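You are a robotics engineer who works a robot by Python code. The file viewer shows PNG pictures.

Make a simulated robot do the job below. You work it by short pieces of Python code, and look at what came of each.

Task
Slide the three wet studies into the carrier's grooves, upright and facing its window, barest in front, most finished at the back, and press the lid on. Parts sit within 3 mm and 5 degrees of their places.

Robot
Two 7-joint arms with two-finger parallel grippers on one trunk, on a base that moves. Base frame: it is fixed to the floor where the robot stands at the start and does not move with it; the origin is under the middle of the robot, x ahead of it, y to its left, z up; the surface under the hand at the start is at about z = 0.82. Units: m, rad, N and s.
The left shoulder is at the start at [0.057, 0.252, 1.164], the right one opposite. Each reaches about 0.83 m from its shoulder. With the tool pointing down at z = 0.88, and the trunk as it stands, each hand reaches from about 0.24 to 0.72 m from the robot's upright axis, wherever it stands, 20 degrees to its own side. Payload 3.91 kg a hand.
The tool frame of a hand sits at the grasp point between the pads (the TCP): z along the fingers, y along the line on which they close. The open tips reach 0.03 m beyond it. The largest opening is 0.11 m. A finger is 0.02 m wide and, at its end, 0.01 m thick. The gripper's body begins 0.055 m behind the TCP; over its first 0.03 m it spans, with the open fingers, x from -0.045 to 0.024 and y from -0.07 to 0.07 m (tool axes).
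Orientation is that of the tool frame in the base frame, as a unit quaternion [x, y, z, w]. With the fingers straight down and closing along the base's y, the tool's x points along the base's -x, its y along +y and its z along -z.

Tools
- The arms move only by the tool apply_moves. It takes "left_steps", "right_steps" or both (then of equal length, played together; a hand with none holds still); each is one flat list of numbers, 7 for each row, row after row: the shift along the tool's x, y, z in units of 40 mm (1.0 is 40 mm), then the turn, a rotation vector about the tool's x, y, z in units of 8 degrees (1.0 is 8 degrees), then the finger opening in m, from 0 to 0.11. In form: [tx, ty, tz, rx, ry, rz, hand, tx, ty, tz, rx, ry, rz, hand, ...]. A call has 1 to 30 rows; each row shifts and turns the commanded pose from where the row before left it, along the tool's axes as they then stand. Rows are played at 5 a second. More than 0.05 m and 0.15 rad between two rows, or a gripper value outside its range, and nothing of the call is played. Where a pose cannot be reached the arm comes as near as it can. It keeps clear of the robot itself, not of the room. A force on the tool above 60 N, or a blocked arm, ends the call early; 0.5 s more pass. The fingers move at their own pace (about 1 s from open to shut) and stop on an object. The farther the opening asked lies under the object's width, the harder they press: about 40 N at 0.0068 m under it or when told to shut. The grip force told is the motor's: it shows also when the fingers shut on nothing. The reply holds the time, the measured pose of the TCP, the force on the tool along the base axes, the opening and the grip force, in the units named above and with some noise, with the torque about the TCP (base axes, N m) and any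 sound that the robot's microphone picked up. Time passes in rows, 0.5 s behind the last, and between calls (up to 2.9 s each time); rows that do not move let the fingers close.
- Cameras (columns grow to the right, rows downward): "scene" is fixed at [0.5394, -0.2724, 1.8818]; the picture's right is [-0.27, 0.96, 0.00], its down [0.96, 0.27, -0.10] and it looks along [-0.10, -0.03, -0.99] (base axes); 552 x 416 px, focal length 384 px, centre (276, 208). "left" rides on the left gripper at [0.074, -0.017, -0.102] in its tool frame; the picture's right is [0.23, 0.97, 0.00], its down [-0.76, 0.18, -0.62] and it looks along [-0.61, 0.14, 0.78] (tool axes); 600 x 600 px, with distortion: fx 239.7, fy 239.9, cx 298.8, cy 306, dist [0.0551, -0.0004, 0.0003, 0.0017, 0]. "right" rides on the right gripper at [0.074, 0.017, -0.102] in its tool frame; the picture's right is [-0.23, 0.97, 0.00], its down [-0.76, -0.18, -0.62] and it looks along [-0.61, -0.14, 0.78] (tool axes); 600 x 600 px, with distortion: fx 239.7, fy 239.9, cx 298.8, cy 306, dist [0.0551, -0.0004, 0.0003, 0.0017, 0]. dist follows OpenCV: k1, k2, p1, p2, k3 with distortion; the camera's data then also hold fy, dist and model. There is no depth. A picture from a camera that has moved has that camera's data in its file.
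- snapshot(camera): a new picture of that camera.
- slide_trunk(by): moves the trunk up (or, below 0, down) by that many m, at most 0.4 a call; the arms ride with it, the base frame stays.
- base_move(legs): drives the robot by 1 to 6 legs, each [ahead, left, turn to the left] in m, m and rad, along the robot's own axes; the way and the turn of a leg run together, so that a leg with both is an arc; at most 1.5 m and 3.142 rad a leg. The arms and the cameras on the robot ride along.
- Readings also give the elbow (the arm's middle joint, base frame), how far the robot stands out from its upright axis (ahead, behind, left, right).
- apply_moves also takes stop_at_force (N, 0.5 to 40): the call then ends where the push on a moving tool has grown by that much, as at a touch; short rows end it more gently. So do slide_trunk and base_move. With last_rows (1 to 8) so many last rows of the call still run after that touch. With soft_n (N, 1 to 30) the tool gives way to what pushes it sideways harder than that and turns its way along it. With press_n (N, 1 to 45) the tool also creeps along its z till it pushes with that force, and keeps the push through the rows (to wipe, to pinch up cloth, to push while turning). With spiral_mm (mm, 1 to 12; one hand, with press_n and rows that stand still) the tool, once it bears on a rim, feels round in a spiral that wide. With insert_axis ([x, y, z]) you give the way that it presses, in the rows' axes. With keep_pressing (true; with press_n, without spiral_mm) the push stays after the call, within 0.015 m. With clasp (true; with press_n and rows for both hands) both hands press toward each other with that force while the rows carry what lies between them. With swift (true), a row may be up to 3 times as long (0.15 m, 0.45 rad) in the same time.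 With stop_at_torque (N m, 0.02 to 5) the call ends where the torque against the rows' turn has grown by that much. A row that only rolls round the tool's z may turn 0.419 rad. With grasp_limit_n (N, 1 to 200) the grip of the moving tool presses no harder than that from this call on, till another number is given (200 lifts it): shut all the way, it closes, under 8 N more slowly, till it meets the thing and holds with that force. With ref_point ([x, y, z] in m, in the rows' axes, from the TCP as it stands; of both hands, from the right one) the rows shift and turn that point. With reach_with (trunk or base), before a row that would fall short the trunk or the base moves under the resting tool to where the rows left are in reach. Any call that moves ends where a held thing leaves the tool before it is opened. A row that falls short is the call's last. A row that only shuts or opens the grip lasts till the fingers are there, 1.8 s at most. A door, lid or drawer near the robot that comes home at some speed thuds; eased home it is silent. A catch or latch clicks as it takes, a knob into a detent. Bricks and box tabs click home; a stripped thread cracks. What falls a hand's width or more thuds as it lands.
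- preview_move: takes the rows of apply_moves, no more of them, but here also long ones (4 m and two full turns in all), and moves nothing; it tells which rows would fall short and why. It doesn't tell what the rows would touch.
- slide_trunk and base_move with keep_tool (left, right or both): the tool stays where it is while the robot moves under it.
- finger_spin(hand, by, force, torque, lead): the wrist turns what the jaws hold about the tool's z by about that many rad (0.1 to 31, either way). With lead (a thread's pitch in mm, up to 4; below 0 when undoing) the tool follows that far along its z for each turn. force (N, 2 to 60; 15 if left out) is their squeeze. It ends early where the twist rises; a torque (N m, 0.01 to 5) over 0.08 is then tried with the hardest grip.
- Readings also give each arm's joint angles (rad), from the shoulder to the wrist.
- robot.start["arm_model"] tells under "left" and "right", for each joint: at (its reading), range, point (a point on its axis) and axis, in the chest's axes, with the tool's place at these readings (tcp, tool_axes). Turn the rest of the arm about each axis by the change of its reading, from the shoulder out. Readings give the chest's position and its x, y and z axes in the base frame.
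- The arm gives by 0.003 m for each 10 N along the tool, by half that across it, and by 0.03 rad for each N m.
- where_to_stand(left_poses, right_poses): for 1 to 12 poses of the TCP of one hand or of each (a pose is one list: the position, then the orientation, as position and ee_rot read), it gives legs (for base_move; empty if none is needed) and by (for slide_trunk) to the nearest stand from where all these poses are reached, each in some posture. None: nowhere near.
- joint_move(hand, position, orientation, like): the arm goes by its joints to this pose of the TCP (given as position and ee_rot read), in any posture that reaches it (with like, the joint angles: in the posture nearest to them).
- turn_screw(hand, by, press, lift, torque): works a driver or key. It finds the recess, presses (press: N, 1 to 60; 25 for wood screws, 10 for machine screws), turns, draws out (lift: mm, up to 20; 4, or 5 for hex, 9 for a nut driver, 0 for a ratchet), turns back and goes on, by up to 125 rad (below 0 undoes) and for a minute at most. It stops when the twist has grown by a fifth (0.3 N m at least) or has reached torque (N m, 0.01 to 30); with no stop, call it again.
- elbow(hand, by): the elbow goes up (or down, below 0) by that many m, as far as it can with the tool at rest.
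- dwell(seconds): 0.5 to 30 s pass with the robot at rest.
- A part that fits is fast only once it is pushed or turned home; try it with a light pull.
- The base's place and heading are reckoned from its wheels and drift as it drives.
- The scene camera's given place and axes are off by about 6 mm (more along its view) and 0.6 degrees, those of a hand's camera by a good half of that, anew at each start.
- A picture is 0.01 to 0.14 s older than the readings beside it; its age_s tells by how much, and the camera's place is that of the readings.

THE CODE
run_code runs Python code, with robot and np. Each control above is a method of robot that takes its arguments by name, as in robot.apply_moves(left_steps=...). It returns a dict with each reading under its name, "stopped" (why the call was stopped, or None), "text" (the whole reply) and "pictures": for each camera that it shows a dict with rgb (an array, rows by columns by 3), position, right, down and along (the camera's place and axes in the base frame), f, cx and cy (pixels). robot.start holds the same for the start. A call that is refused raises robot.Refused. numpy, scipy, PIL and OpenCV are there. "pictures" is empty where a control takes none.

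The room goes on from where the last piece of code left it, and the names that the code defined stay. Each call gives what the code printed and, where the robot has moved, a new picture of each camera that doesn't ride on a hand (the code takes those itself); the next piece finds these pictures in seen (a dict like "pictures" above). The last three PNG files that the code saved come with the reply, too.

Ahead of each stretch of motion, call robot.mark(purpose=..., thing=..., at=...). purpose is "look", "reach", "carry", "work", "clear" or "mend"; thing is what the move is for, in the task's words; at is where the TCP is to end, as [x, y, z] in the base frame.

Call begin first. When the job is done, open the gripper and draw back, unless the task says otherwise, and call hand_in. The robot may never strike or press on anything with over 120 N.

Request:
begin()

```text
The code runs in /workdir/runs/start0.
clock: 0.0
left_position: [0.4294, -0.0418, 1.1469]
left_ee_rot: [0.0, 1.0, 0.0, 0.0]
left_force: [-0.1, 0.0, 1.5]
left_wrist_torque: [-0.08, 0.01, 0.04]
left_gripper_width: 0.1102
left_gripper_force: 0.1
left_joint angles: [2.218, 0.079, -1.316, 1.52, 1.791, -1.848, 1.501]
left_elbow: [0.3819, 0.2475, 1.2468]
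right_position: [0.2742, -0.4167, 1.1827]
right_ee_rot: [0.001, 1.0, 0.001, 0.001]
right_force: [0.1, 0.2, 0.5]
right_wrist_torque: [0.03, 0.04, 0.01]
right_gripper_width: 0.11
right_gripper_force: 0.0
right_joint angles: [0.97, 2.105, -0.098, 2.206, 2.238, -1.672, 0.494]
right_elbow: [-0.0057, -0.5407, 1.3221]
trunk travel left (down, up): [-0.425, 0.089]
robot x, y, heading: [-0.0012, -0.0045, -0.002]
stands out: [0.48, 0.28, 0.317, 0.62]
chest position: [0.0385, 0.0004, 1.1725]
chest axes: [[0.913, 0.0, -0.4079], [0.0, 1.0, 0.0], [0.4079, 0.0, 0.913]]
at 0 s; pictures: scene
```

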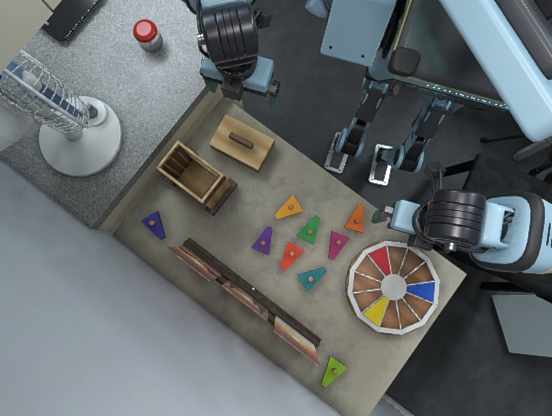

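```python
from PIL import Image
import cv2, json
print({k:(v if k not in('pictures',) else list(v.keys())) for k,v in robot.start.items() if k!='text'})
p=robot.start['pictures']['scene']
print({k:v for k,v in p.items() if k!='rgb'})
Image.fromarray(p['rgb']).resize((1656,1248),Image.LANCZOS).save('s.png')
L=robot.snapshot(camera='left'); R=robot.snapshot(camera='right')
print(L.keys(), L['text'])
Image.fromarray(L['pictures']['left']['rgb']).resize((1200,1200),Image.LANCZOS).save('l.png')
Image.fromarray(R['pictures']['right']['rgb']).resize((1200,1200),Image.LANCZOS).save('r.png')
```

```text
{'stopped': None, 'clock': 0.0, 'left_position': [0.4294, -0.0418, 1.1469], 'left_ee_rot': [0.0, 1.0, 0.0, 0.0], 'left_force': [-0.1, 0.0, 1.5], 'left_wrist_torque': [-0.08, 0.01, 0.04], 'left_gripper_width': 0.1102, 'left_gripper_force': 0.1, 'left_joint angles': [2.218, 0.079, -1.316, 1.52, 1.791, -1.848, 1.501], 'left_elbow': [0.3819, 0.2475, 1.2468], 'right_position': [0.2742, -0.4167, 1.1827], 'right_ee_rot': [0.001, 1.0, 0.001, 0.001], 'right_force': [0.1, 0.2, 0.5], 'right_wrist_torque': [0.03, 0.04, 0.01], 'right_gripper_width': 0.11, 'right_gripper_force': 0.0, 'right_joint angles': [0.97, 2.105, -0.098, 2.206, 2.238, -1.672, 0.494], 'right_elbow': [-0.0057, -0.5407, 1.3221], 'trunk travel left (down, up)': [-0.425, 0.089], 'robot x, y, heading': [-0.0012, -0.0045, -0.002], 'stands out': [0.48, 0.28, 0.317, 0.62], 'chest position': [0.0385, 0.0004, 1.1725], 'chest axes': [[0.913, 0.0, -0.4079], [0.0, 1.0, 0.0], [0.4079, 0.0, 0.913]], 'pictures': ['scene', 'right', 'left'], 'arm_model': {'left': {'at': [2.21762, 0.07854, -1.31528, 1.51966, 1.79141, -1.84883, 1.50151], 'range': [[-1.15192, 2.96706], [-0.40143, 2.56563], [-2.56563, 2.56563], [0.03491, 2.51327], [-2.86234, 2.86234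], [-2.00713, 2.00713], [-3.00197, 3.00197]], 'point': [[0.02, 0.182, 0.0], [0.02, 0.252, 0.0], [0.0994, 0.2598, 0.06], [0.282, 0.2491, 0.2074], [0.301, 0.1587, 0.2523], [0.2903, -0.0417, 0.3103], [0.3127, -0.0417, 0.2601]], 'axis': [[0.0, -1.0, 0.0], [-0.6026, 0.0, 0.798], [-0.7956, -0.0784, -0.6008], [0.5989, -0.252, -0.7602], [0.051, 0.9593, -0.2778], [-0.9109, -0.0694, -0.4068], [-0.4078, 0.0, 0.9131]], 'slides': [False, False, False, False, False, False, False], 'tcp': [0.3678, -0.0417, 0.1369], 'tool_axes': [[-0.9131, -0.0002, -0.4078], [-0.0002, 1.0, -0.0001], [0.4078, 0.0, -0.9131]]}, 'right': {'at': [0.96988, 2.10487, -0.09739, 2.2054, 2.23838, -1.67255, 0.49428], 'range': [[-1.15192, 2.96706], [-0.40143, 2.56563], [-2.56563, 2.56563], [0.03491, 2.51327], [-2.86234, 2.86234], [-2.00713, 2.00713], [-3.00197, 3.00197]], 'point': [[0.02, -0.182, 0.0], [0.02, -0.252, 0.0], [-0.0219, -0.3379, 0.0287], [-0.1008, -0.5399, 0.119], [-0.0252, -0.5154, 0.1842], [0.1331, -0.4171, 0.2787], [0.1556, -0.417, 0.2285]], 'axis': [[0.0, -1.0, 0.0], [-0.5655, 0.0, -0.8248], [-0.4199, -0.8607, 0.2878], [-0.6516, 0.5066, 0.5646], [0.7577, 0.4704, 0.4523], [0.432, -0.8811, 0.1927], [0.4097, 0.0014, -0.9122]], 'slides': [False, False, False, False, False, False, False], 'tcp': [0.2109, -0.4168, 0.1053], 'tool_axes': [[-0.9122, 0.0016, -0.4097], [0.0009, 1.0, 0.0019], [0.4097, 0.0014, -0.9122]]}}}
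{'position': array([ 0.5394, -0.2724,  1.8818]), 'right': array([-0.2738,  0.9618,  0.    ]), 'down': array([ 0.9567,  0.2723, -0.1026]), 'along': array([-0.0987, -0.0281, -0.9947]), 'f': 383.8, 'cx': 276.0, 'cy': 208.0, 'age_s': 0.02}
dict_keys(['stopped', 'text', 'taken', 'pictures']) taken
at 0 s; pictures: s.png, l.png, r.png
```

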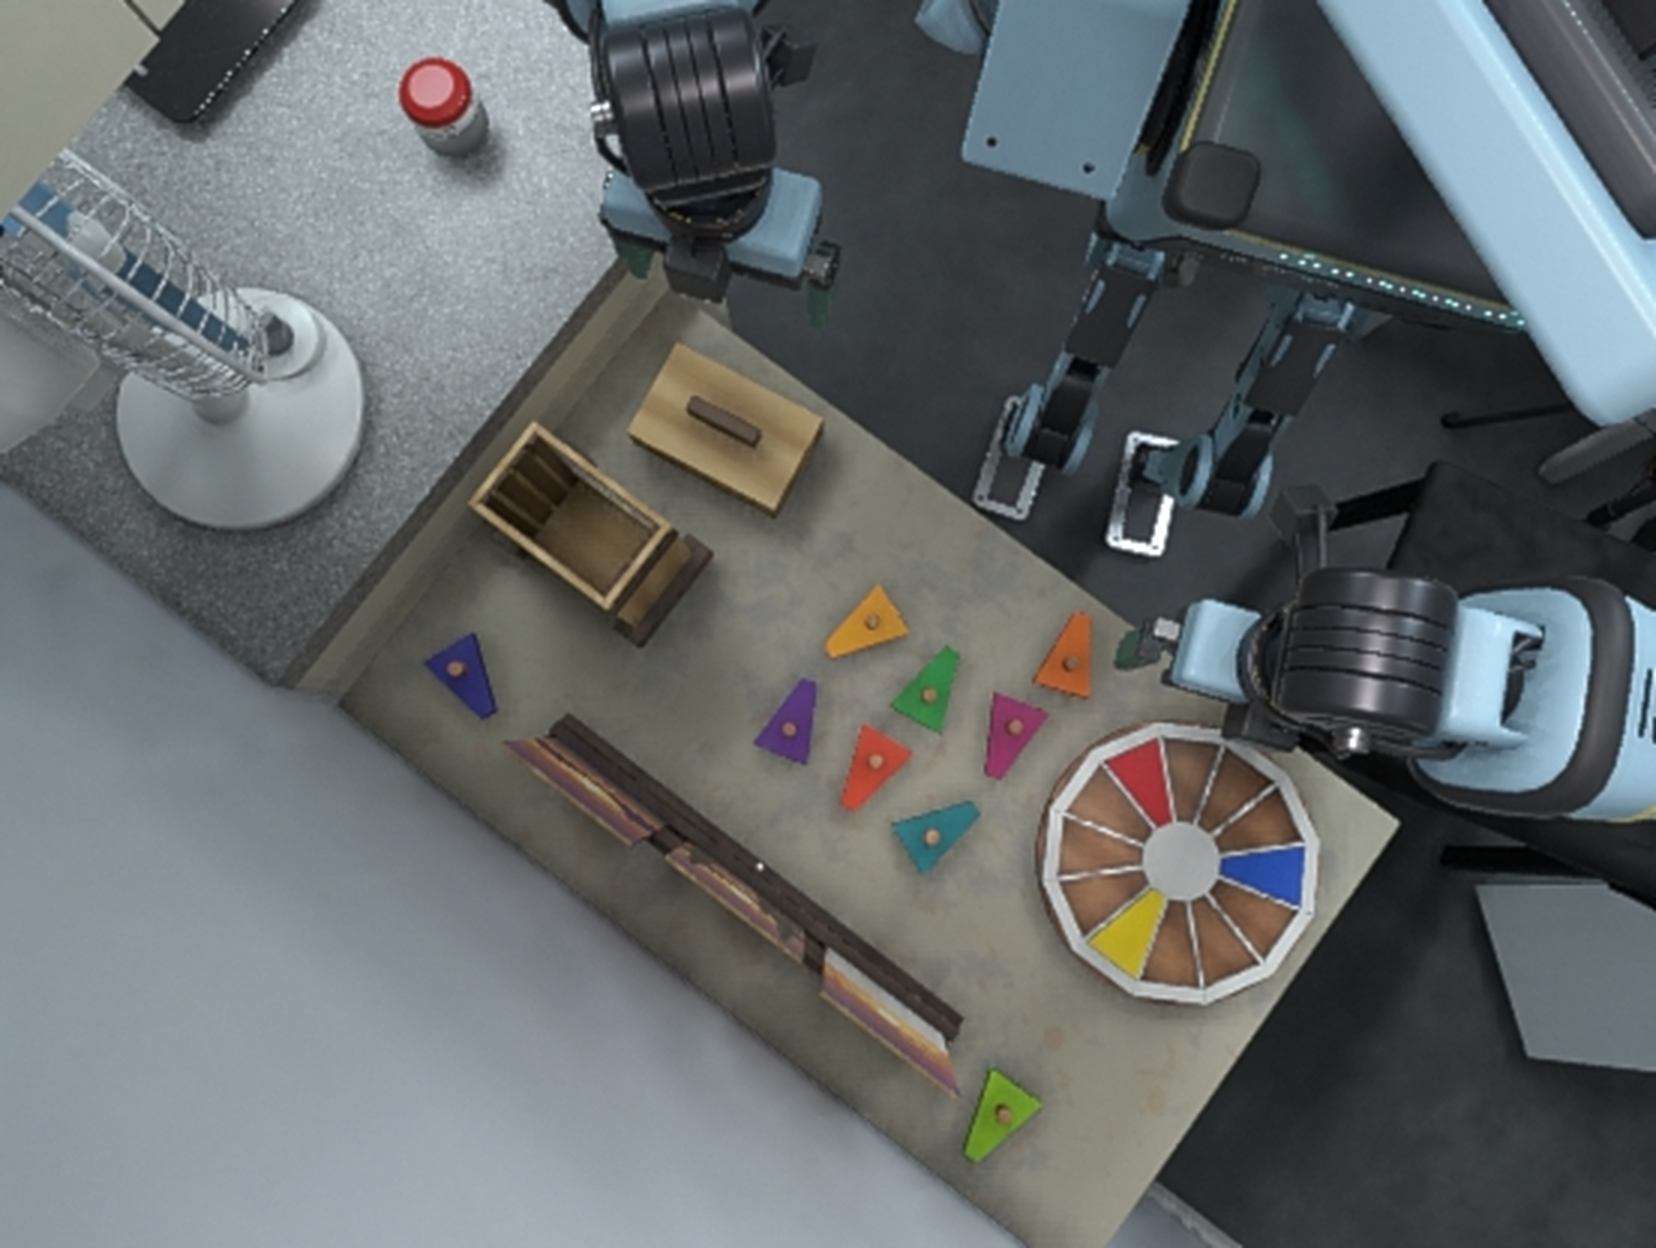

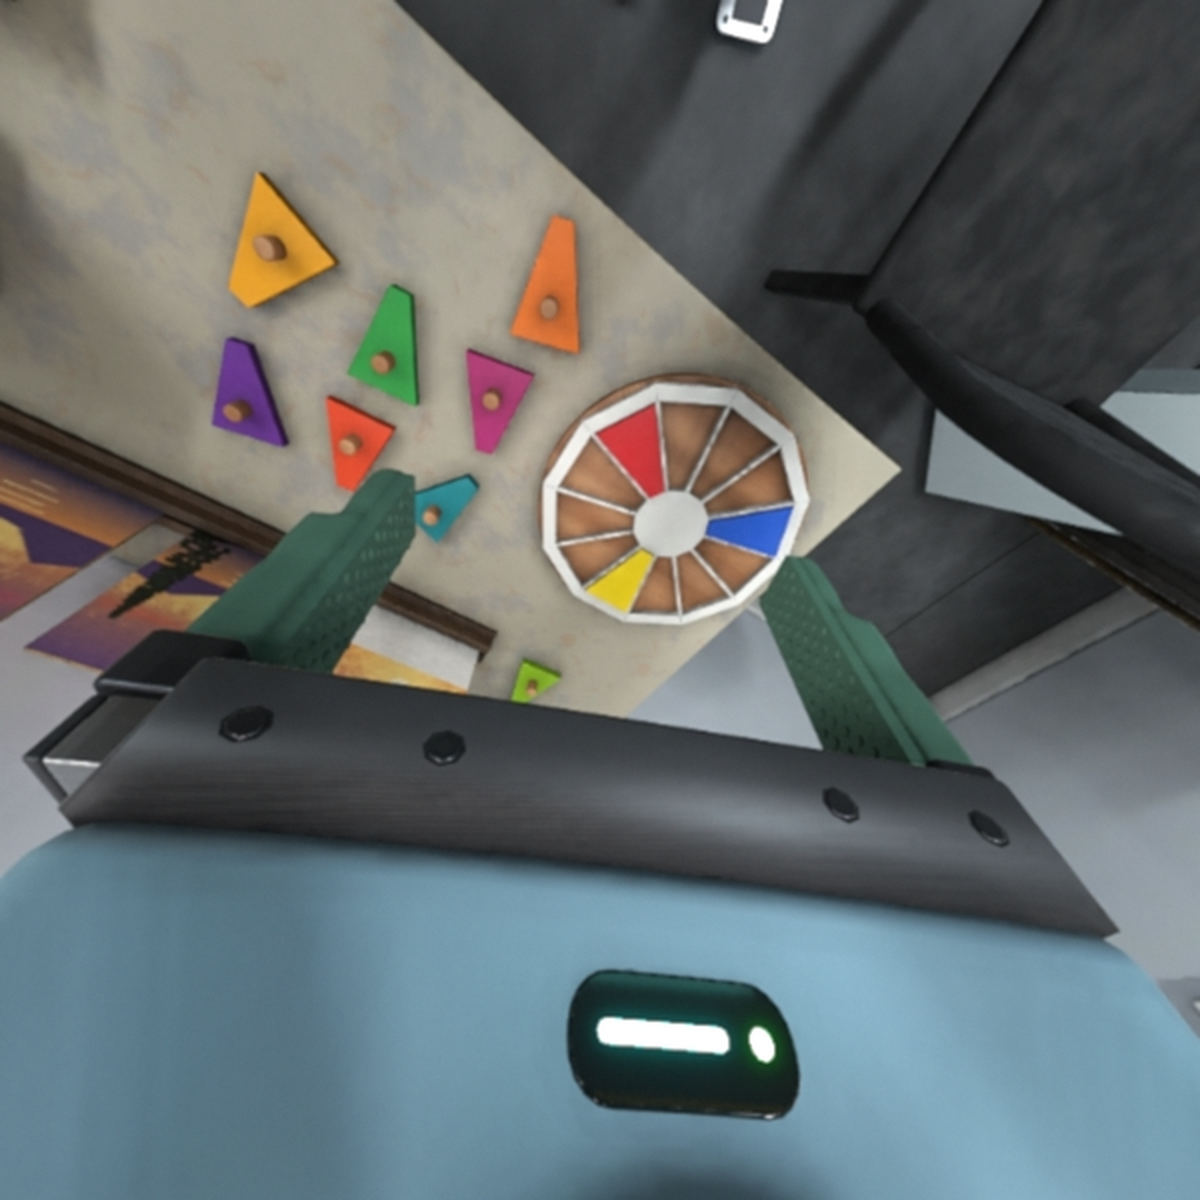

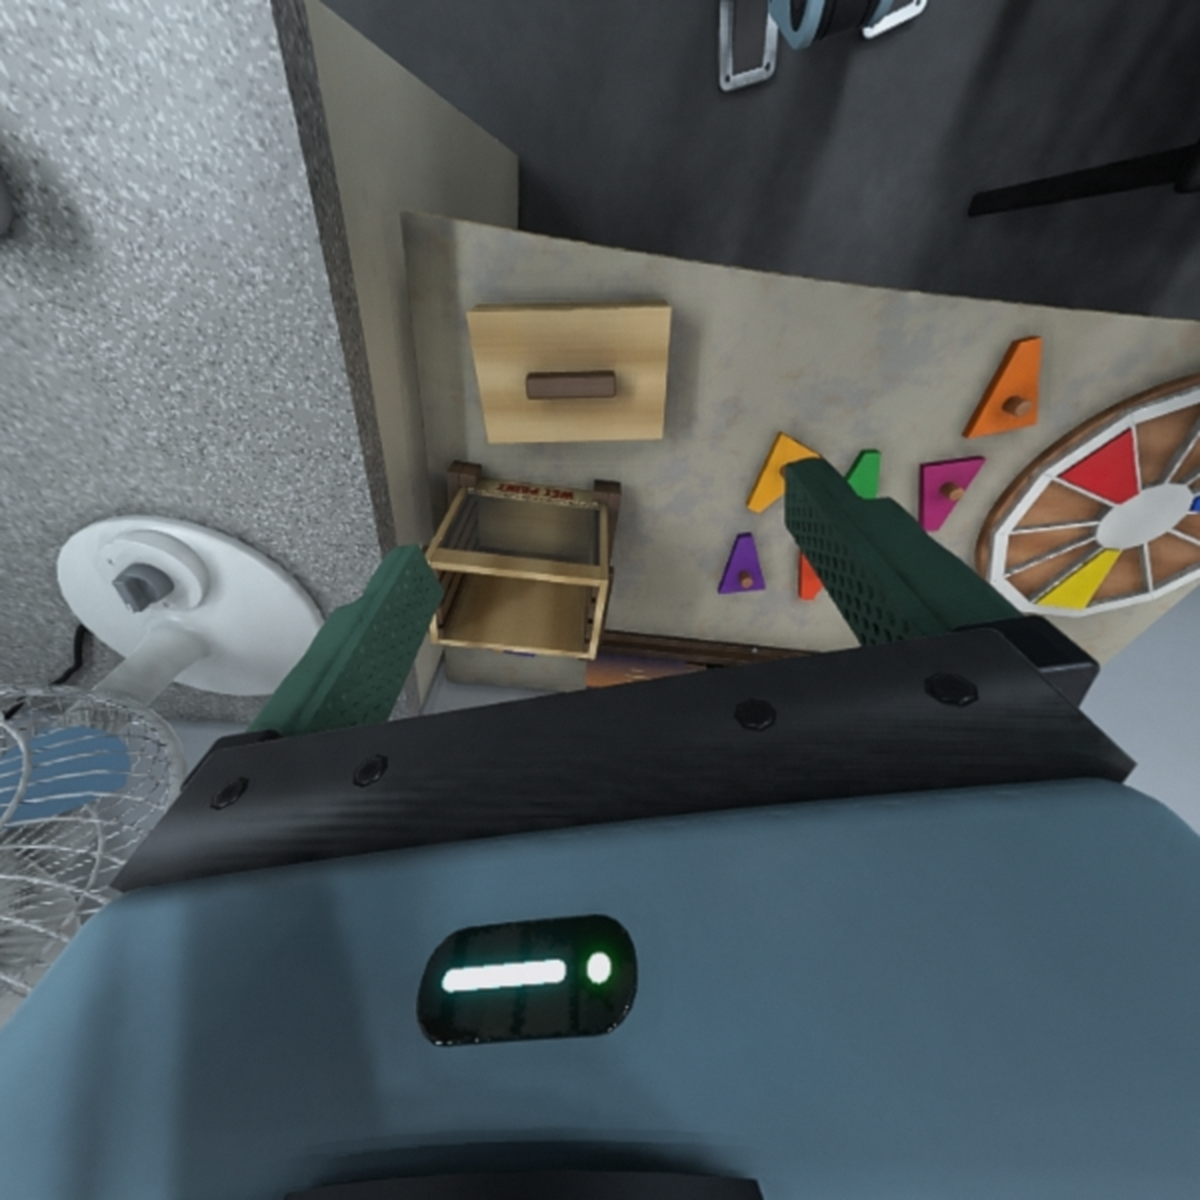

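```python
from scipy.spatial.transform import Rotation as Rot
S0=robot.start['pictures']['scene']; L0=L['pictures']['left']; R0=R['pictures']['right']
print({k:v for k,v in R0.items() if k!='rgb'})
print({k:v for k,v in L0.items() if k!='rgb'})
def camKD(c):
    K=np.array([[c['f'],0,c['cx']],[0,c.get('fy',c['f']),c['cy']],[0,0,1.]])
    D=np.array(c.get('dist',[0,0,0,0,0]),float)
    return K,D
def camR(c):
    M=np.array([c['right'],c['down'],c['along']],float)
    u,s,vt=np.linalg.svd(M); return u@vt
def proj(c,P):
    P=np.atleast_2d(np.array(P,float)); K,D=camKD(c)
    Q=(P-np.array(c['position']))@camR(c).T
    uv,_=cv2.projectPoints(Q,np.zeros(3),np.zeros(3),K,D); return uv.reshape(-1,2)
def ray(c,uv):
    K,D=camKD(c)
    n=cv2.undistortPointsIter(np.array([[uv]],float),K,D,None,None,(3,50,1e-10)).ravel()
    d=camR(c).T@np.array([n[0],n[1],1]); return np.array(c['position'],float),d/np.linalg.norm(d)
def onz(c,uv,z):
    o,d=ray(c,uv); return o+d*(z-o[2])/d[2]
def tri(obs):
    A=np.zeros((3,3));b=np.zeros(3);rs=[]
    for c,uv in obs:
        o,d=ray(c,uv);M=np.eye(3)-np.outer(d,d);A+=M;b+=M@o;rs.append((o,M))
    P=np.linalg.solve(A,b); return P,[float(np.linalg.norm(M@(P-o))) for o,M in rs]
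def crop(c,x0,y0,x1,y1,s,name,pts=None,grid=10,gain=1.0):
    im=c['rgb'].astype(np.float32)
    M=np.array([[s,0,-x0*s],[0,s,-y0*s]],float)
    o=cv2.warpAffine(im,M,(int((x1-x0)*s),int((y1-y0)*s)),flags=cv2.INTER_CUBIC)
    o=(255*(np.clip(o,0,255)/255)**(1/gain)).astype(np.uint8).copy()
    if grid:
        for x in range(int(np.ceil(x0/grid))*grid,int(x1),grid):
            cv2.line(o,(int((x-x0)*s),0),(int((x-x0)*s),8),(255,255,0),1); cv2.putText(o,str(x),(int((x-x0)*s)-10,20),0,0.4,(255,255,0),1)
        for y in range(int(np.ceil(y0/grid))*grid,int(y1),grid):
            cv2.line(o,(0,int((y-y0)*s)),(8,int((y-y0)*s)),(255,255,0),1); cv2.putText(o,str(y),(10,int((y-y0)*s)+4),0,0.4,(255,255,0),1)
    if pts is not None:
        for u,v in pts: cv2.circle(o,(int(round((u-x0)*s)),int(round((v-y0)*s))),3,(0,255,0),1)
    Image.fromarray(o).save(name); return o
crop(S0,145,105,285,225,10,'a.png',gain=1.3)
crop(S0,160,225,330,375,8,'b.png',gain=1.3)
crop(R0,200,140,360,350,6,'c.png',gain=1.3)
```

```text
{'position': array([ 0.1992, -0.4009,  1.2845]), 'right': array([0.2286, 0.9736, 0.0012]), 'down': array([ 0.7603, -0.1793,  0.6245]), 'along': array([ 0.6081, -0.1418, -0.781 ]), 'f': 239.7, 'cx': 298.8, 'cy': 306.0, 'fy': 239.9, 'dist': array([ 0.0551, -0.0004,  0.0003,  0.0017,  0.    ]), 'model': 'radial', 'age_s': 0.037}
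{'position': array([ 0.3565, -0.0583,  1.2489]), 'right': array([-2.268e-01,  9.739e-01,  7.000e-04]), 'down': array([0.7613, 0.1769, 0.6239]), 'along': array([ 0.6074,  0.142 , -0.7815]), 'f': 239.7, 'cx': 298.8, 'cy': 306.0, 'fy': 239.9, 'dist': array([ 0.0551, -0.0004,  0.0003,  0.0017,  0.    ]), 'model': 'radial', 'age_s': 0.048}
at 0 s; pictures: a.png, b.png, c.png
```

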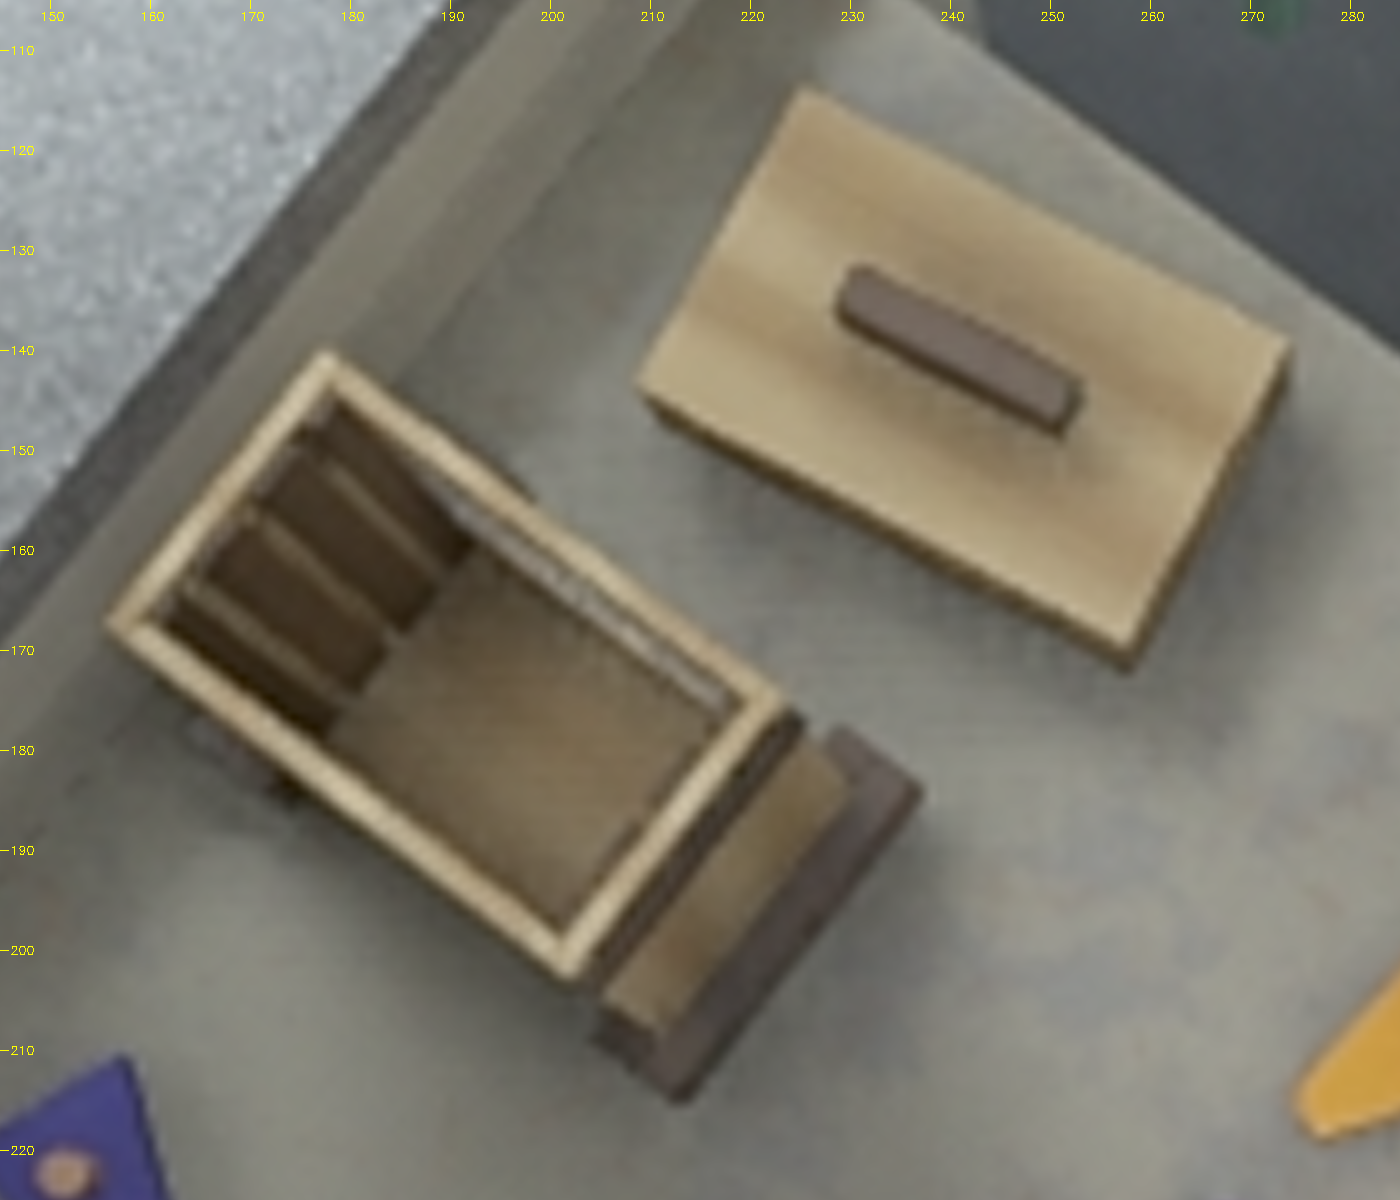

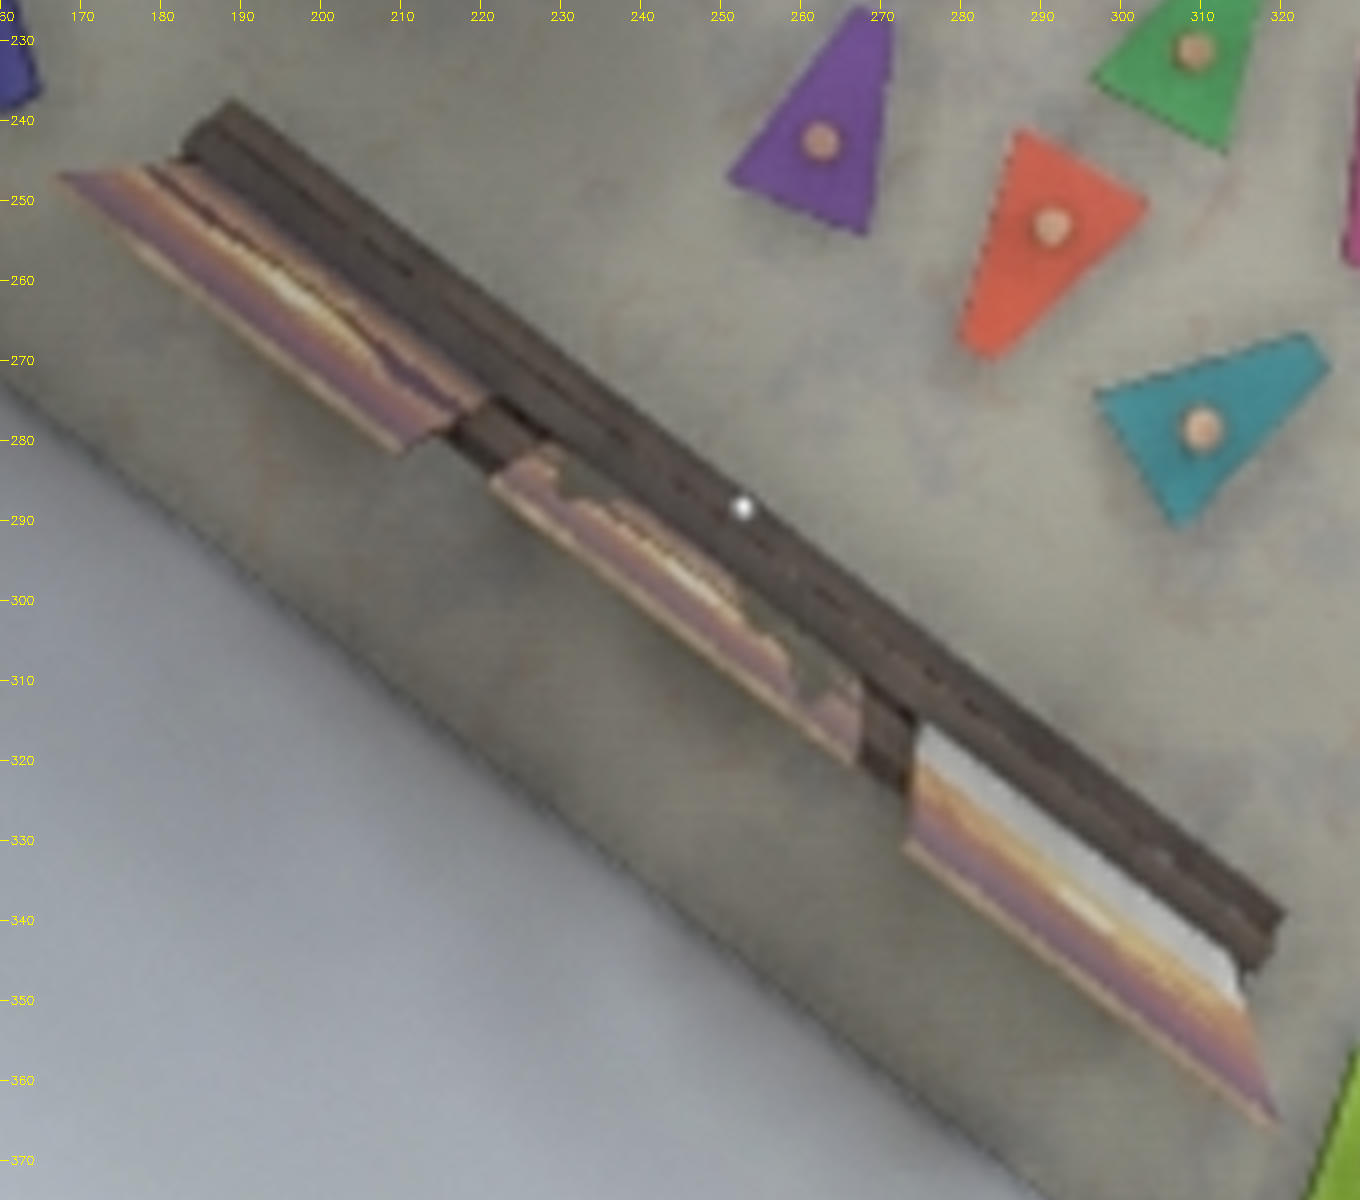

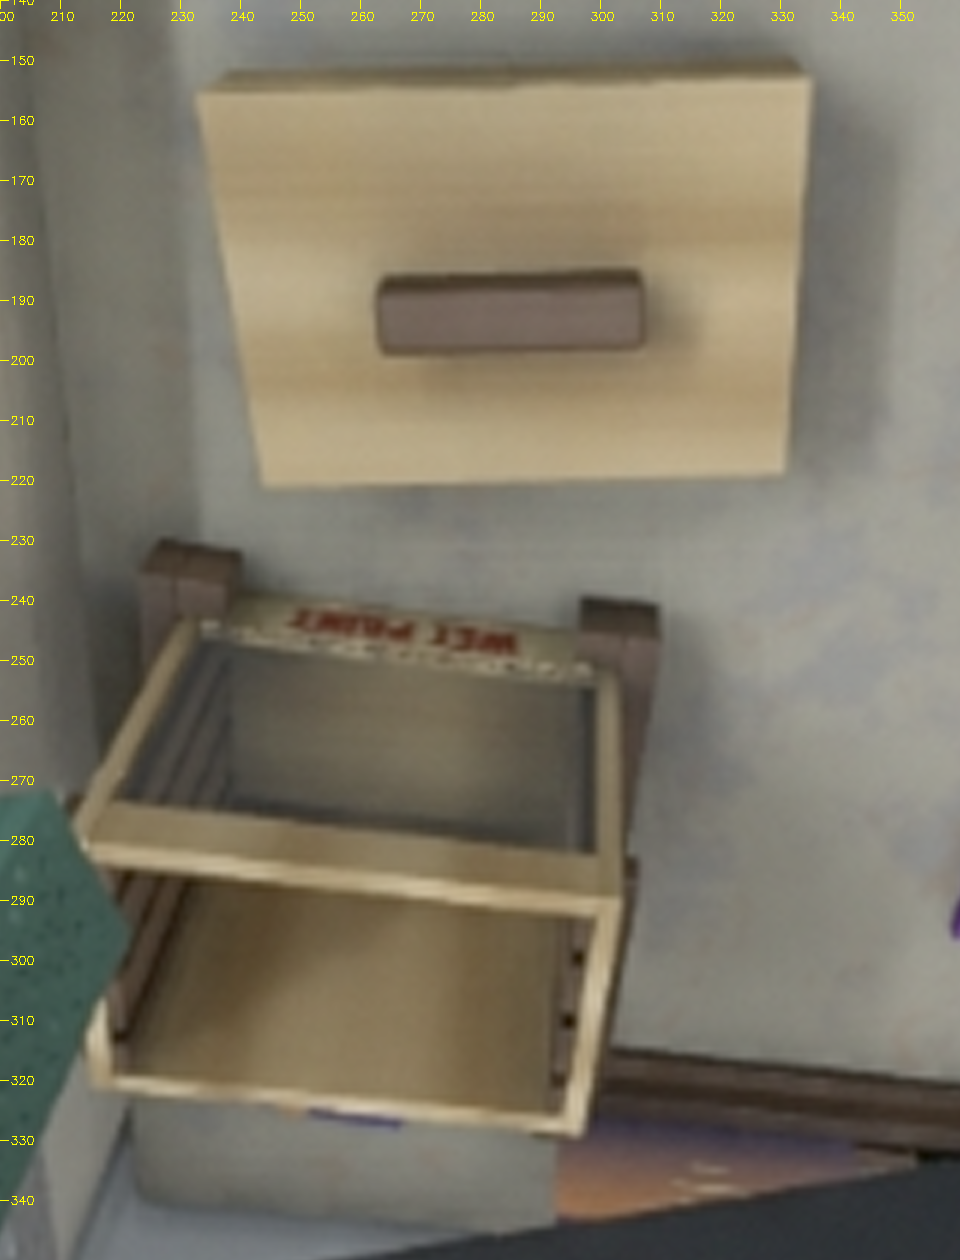

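```python
np.set_printoptions(precision=4,suppress=True,linewidth=150)
cs=[(177.5,140.0),(155.5,167.2),(202.2,203.2),(223.7,174.7)]
cr=[(212,281),(215.3,321.3),(297.5,329.3),(303.7,289.7)]
C=[]
for a,b in zip(cs,cr):
    P,e=tri([(S0,a),(R0,b)]);print(P,np.round(e,4));C.append(P)
C=np.array(C);print([np.linalg.norm(C[i]-C[(i+1)%4]) for i in range(4)])
ls=[(225.3,113.5),(274.3,139.3),(258,170.2),(208.5,143.5)]
lr=[(232.8,155.8),(335.3,152.8),(330.8,218.7),(243.7,221.3)]
LC=[]
for a,b in zip(ls,lr):
    P,e=tri([(S0,a),(R0,b)]);print(P,np.round(e,4));LC.append(P)
LC=np.array(LC);print([np.linalg.norm(LC[i]-LC[(i+1)%4]) for i in range(4)])
crop(L0,0,190,140,350,8,'a.png',gain=1.3)
crop(L0,150,280,290,370,8,'b.png',gain=1.3)
crop(R0,280,300,420,360,9,'c.png',gain=1.5)
```

```text
[ 0.3576 -0.5691  0.9846] [0.0002 0.0002]
[ 0.4347 -0.601   0.9818] [0.0001 0.0001]
[ 0.4867 -0.4696  0.98  ] [0.0008 0.0008]
[ 0.4072 -0.4407  0.979 ] [0.0009 0.0009]
[np.float64(0.08341856373782612), np.float64(0.141254797751974), np.float64(0.08462718652086476), np.float64(0.13772405628687784)]
[ 0.2282 -0.5051  0.87  ] [0.0008 0.0008]
[ 0.2591 -0.3584  0.8615] [0.0013 0.0013]
[ 0.3527 -0.3777  0.8589] [0.0015 0.0015]
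[ 0.32   -0.5255  0.8677] [0.0009 0.0009]
[np.float64(0.1502257264684728), np.float64(0.09561319028779773), np.float64(0.15158577073005916), np.float64(0.09410113568163454)]
at 0 s; pictures: a.png, b.png, c.png
```

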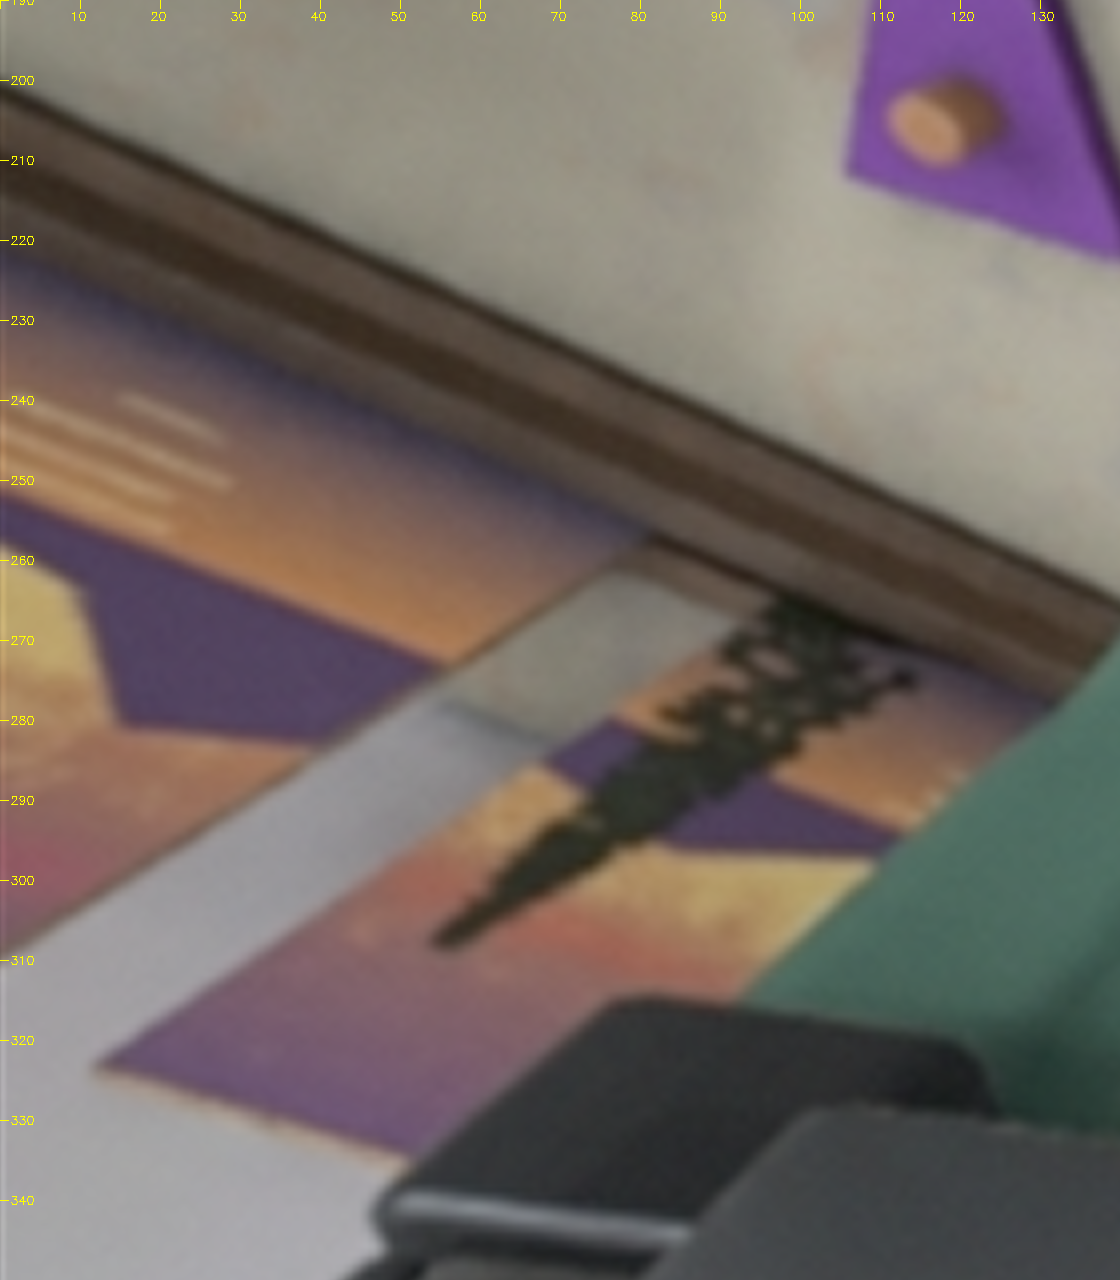

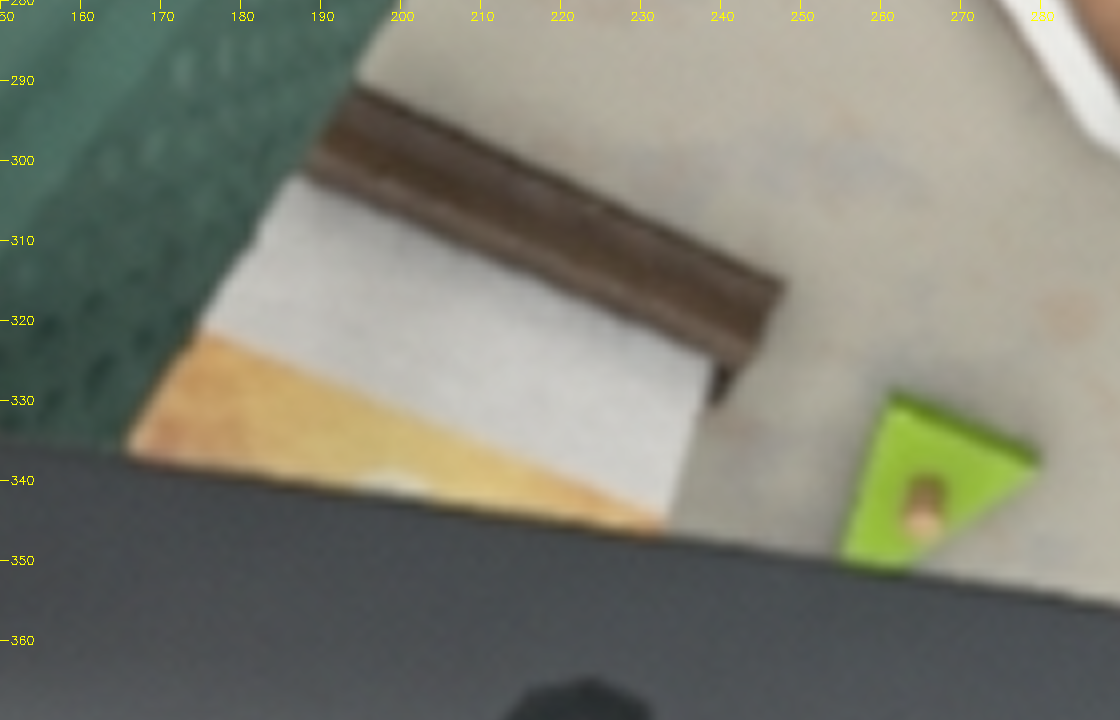

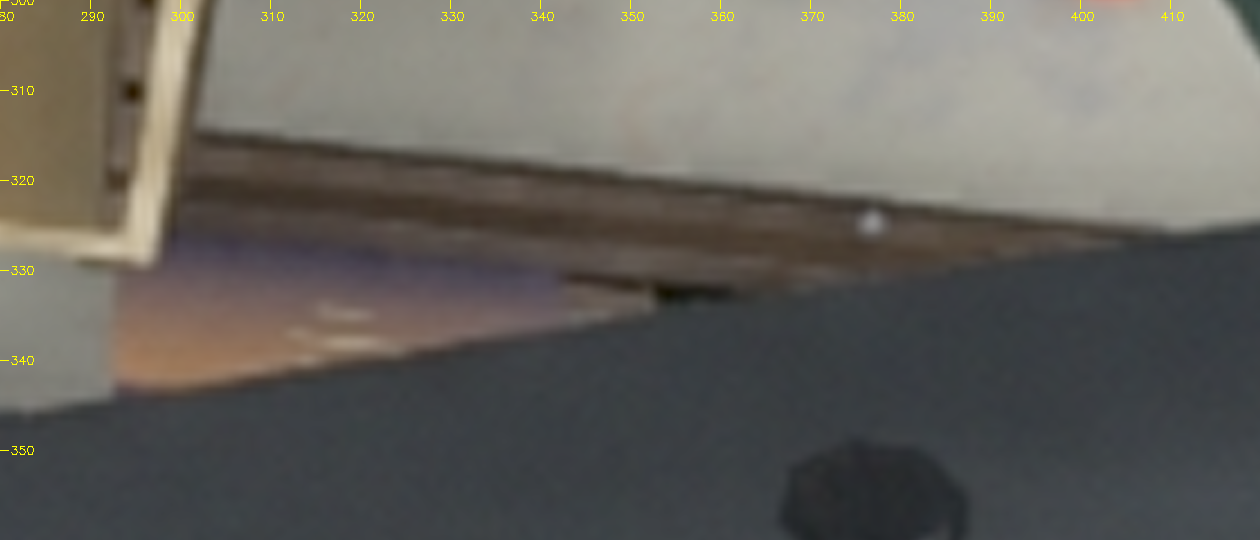

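```python
print(tri([(S0,(221.3,285.6)),(L0,(11.6,323.5))]))
print('table corner',tri([(S0,(1400/3-.33,822/3-.33)),(L0,(901/2-.25,468/2-.25))]))
print('table corner2',onz(R0,(402/2,212/2),0.82))
print('white dot',tri([(S0,(252.9,288.4)),(R0,(377,324.6))]))
print('rack end',tri([(S0,(320.6,339.3)),(L0,(248.3,315.8))]))
print('p3 bottom',tri([(S0,(314,344)),(L0,(239,325))]))
print('purple knob',tri([(S0,(262.6,242.6)),(L0,(115.8,206)),(R0,(372.5,290.5))]))
for z in (0.96,0.97,0.98):
  for a,b in [((167.3,246.9),(210,282.1)),((221.3,285.6),(266.9,321)),((272.9,331.3),(319.8,365.6))]:
    A=onz(S0,a,z);B=onz(S0,b,z);print(z,A,B,(A+B)/2,np.linalg.norm(A-B),np.degrees(np.arctan2(*(B-A)[1::-1])))
for uv in [(189,237.3),(320.6,339.3),(182.5,244),(316,347)]: print(onz(S0,uv,0.835))
print('counter', tri([(S0,(437/3,95/3)),(S0,(437/3+1,95/3))])[0] if 0 else '')
```

```text
(array([ 0.655 , -0.3669,  1.0071]), [0.0005794908076209538, 0.0005794908076209123])
table corner (array([0.4652, 0.2468, 0.8213]), [0.00016622804316944573, 0.00016622804316928814])
table corner2 [ 0.1665 -0.539   0.82  ]
white dot (array([ 0.6619, -0.3018,  0.827 ]), [0.0006085641117293145, 0.0006085641117292715])
rack end (array([ 0.7418, -0.0901,  0.8239]), [0.0006293913234990684, 0.0006293913234989857])
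p3 bottom (array([ 0.754 , -0.1069,  0.8461]), [0.001202521533739661, 0.0012025215337394864])
purple knob (array([ 0.5373, -0.311 ,  0.8453]), [0.0009516592619128561, 0.001970576020203479, 0.00124425431850571])
0.96 [ 0.6089 -0.5227  0.96  ] [ 0.6603 -0.4004  0.96  ] [ 0.6346 -0.4616  0.96  ] 0.13260842578755222 67.19214124512497
0.96 [ 0.6608 -0.3724  0.96  ] [ 0.7098 -0.2461  0.96  ] [ 0.6853 -0.3092  0.96  ] 0.13545647207337969 68.7983759076296
0.96 [ 0.7285 -0.2261  0.96  ] [ 0.7731 -0.1004  0.96  ] [ 0.7508 -0.1632  0.96  ] 0.13339203978077738 70.46780105016398
0.97 [ 0.6082 -0.52    0.97  ] [ 0.659 -0.399  0.97 ] [ 0.6336 -0.4595  0.97  ] 0.1311698444706987 67.192141245125
0.97 [ 0.6595 -0.3713  0.97  ] [ 0.708  -0.2464  0.97  ] [ 0.6837 -0.3088  0.97  ] 0.13398699418150103 68.79837590762955
0.97 [ 0.7265 -0.2266  0.97  ] [ 0.7706 -0.1022  0.97  ] [ 0.7486 -0.1644  0.97  ] 0.1319449575527368 70.467801050164
0.98 [ 0.6074 -0.5172  0.98  ] [ 0.6577 -0.3977  0.98  ] [ 0.6326 -0.4574  0.98  ] 0.12973126315384517 67.19214124512499
0.98 [ 0.6582 -0.3702  0.98  ] [ 0.7061 -0.2466  0.98  ] [ 0.6822 -0.3084  0.98  ] 0.1325175162896223 68.7983759076296
0.98 [ 0.7244 -0.2271  0.98  ] [ 0.7681 -0.1041  0.98  ] [ 0.7463 -0.1656  0.98  ] 0.13049787532469628 70.46780105016401
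[ 0.5774 -0.5077  0.835 ]
[ 0.7394 -0.0927  0.835 ]
[ 0.5996 -0.5193  0.835 ]
[ 0.7618 -0.0992  0.835 ]
counter
at 0 s; pictures: none, as the robot has not moved
```

```python
nn=np.array([0.932,-0.364,0]);nn/=np.linalg.norm(nn);tt=np.array([-nn[1],nn[0],0]);ez=np.array([0,0,1.])
def nt(P): P=np.array(P);return np.array([P@nn,P@tt,P[2]])
for uv in [(340/3,706/3),(1030/3,1247/3),(700/3,990/3)]: print('back edge',nt(onz(S0,uv,0.82)))
print('jar?',onz(S0,(437/3,95/3),1.0))
print('fan knob',nt(tri([(S0,(275/3,335/3)),(R0,(140/2,585/2))])[0]),tri([(S0,(275/3,335/3)),(R0,(140/2,585/2))]))
print('counter edge');
for z in (0.9,0.92,0.95): print(z,nt(onz(S0,(620/3,255/3),z)),nt(onz(S0,(275/3,685/3),z)),nt(onz(R0,(272/2,0),z)),nt(onz(R0,(380/2,540/2),z)))
for z in (1.1,1.15,1.2,1.25,1.3): print('fan rim',z,nt(onz(S0,(265/3,378/3),z)),nt(onz(R0,(183/2,770/2),z)))
for uv in [(930/2,700/2),(1135/2,590/2)]: print('skirting',nt(onz(L0,uv,0.0)),nt(onz(L0,uv,0.08)))
def Rdown(ydir):
    y=np.array(ydir,float);y/=np.linalg.norm(y);z=np.array([0,0,-1.]);return Rot.from_matrix(np.array([np.cross(y,z),y,z]).T)
for sg in (1,-1):
    q=list(Rdown(sg*nn).as_quat())
    for name,ps in dict(P3=[[0.74,-0.169,1.02],[0.74,-0.169,1.08]],P2=[[0.678,-0.307,1.02],[0.678,-0.307,1.1]],P1=[[0.63,-0.452,1.02],[0.63,-0.452,1.12]],car=[[0.42,-0.52,1.2],[0.42,-0.52,1.0],[0.29,-0.442,0.88],[0.29,-0.442,1.08]]).items():
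        r=robot.where_to_stand(right_poses=[p+q for p in ps]);print(sg,name,r['text'])
```

```text
back edge [ 0.8464 -0.4355  0.82  ]
back edge [0.8449 0.3501 0.82  ]
back edge [ 0.8468 -0.0155  0.82  ]
jar? [ 0.125  -0.7189  1.    ]
fan knob [ 0.6104 -0.6248  0.9617] (array([ 0.3413, -0.8041,  0.9617]), [0.0016663993172415907, 0.0016663993172417598])
counter edge
0.9 [ 0.3706 -0.4645  0.9   ] [ 0.8477 -0.4626  0.9   ] [ 0.2813 -0.4681  0.9   ] [ 0.5806 -0.4646  0.9   ]
0.92 [ 0.3753 -0.4563  0.92  ] [ 0.8427 -0.4543  0.92  ] [ 0.2839 -0.4594  0.92  ] [ 0.5676 -0.4561  0.92  ]
0.95 [ 0.3823 -0.4438  0.95  ] [ 0.8352 -0.4419  0.95  ] [ 0.2878 -0.4464  0.95  ] [ 0.5482 -0.4433  0.95  ]
fan rim 1.1 [ 0.6376 -0.5236  1.1   ] [ 0.6407 -0.5219  1.1   ]
fan rim 1.15 [ 0.6353 -0.4938  1.15  ] [ 0.5569 -0.462   1.15  ]
fan rim 1.2 [ 0.633 -0.464  1.2  ] [ 0.4731 -0.4022  1.2   ]
fan rim 1.25 [ 0.6307 -0.4342  1.25  ] [ 0.3892 -0.3423  1.25  ]
fan rim 1.3 [ 0.6284 -0.4044  1.3   ] [ 0.3054 -0.2824  1.3   ]
skirting [0.8162 1.9152 0.    ] [0.7866 1.7973 0.08  ]
skirting [0.1853 1.9326 0.    ] [0.1961 1.8136 0.08  ]
1 P3 legs: [[0.225, -0.075, 0.0]]
by: 0.0
1 P2 legs: [[0.15, 0.0, 0.0]]
by: 0.0
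1 P1 legs: [[0.15, 0.0, 0.0]]
by: 0.0
1 car legs: []
by: 0.0
-1 P3 legs: [[0.225, -0.075, 0.0]]
by: 0.0
-1 P2 legs: [[0.15, 0.0, 0.0]]
by: 0.0
-1 P1 legs: [[0.15, 0.0, 0.0]]
by: 0.0
-1 car legs: []
by: 0.0
at 0 s; pictures: scene
```

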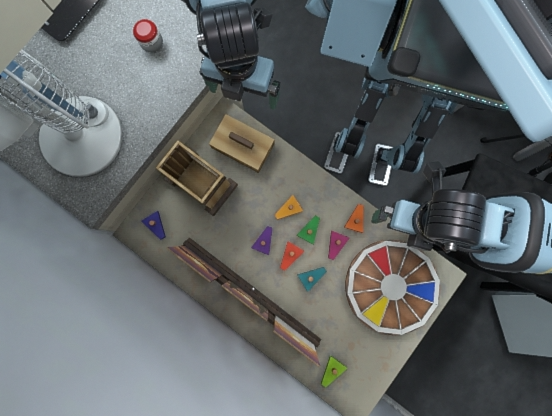

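```python
crop(S0,300,0,552,230,5,'a.png',gain=1.8,grid=20)
crop(R0,240,0,600,180,4,'b.png',gain=2,grid=20)
crop(L0,190,0,600,360,3,'c.png',gain=2,grid=20)
print(tri([(S0,(1143/3,548/3)),(L0,(745/2,38/2))]))
print(tri([(S0,(1000/3,512/3)),(R0,(748/2,82/2))]))
print(tri([(S0,(1143/3,548/3)),(R0,(895/2,22/2))]))
print('chair leg',tri([(S0,(1443/3,857/3)),(L0,(767/2,280/2)),(R0,(970/2,205/2))]))
for z in (0.2,0.3): print(onz(S0,(1120/3,235/3),z),onz(S0,(1520/3,330/3),z))
```

```text
(array([0.135 , 0.1004, 0.1879]), [0.001587268170028206, 0.0015872681700281584])
(array([ 0.0952, -0.103 , -0.0024]), [0.0014272170702091, 0.0014272170702090549])
(array([ 0.0883,  0.1416, -0.0201]), [0.005713870984889757, 0.005713870984889787])
chair leg (array([0.3889, 0.2649, 0.4018]), [0.23564269857456158, 0.07133115274392231, 0.16620654856267703])
[-0.3213 -0.0555  0.2   ] [-0.3419  0.5618  0.2   ]
[-0.2702 -0.0684  0.3   ] [-0.2895  0.5122  0.3   ]
at 0 s; pictures: a.png, b.png, c.png
```

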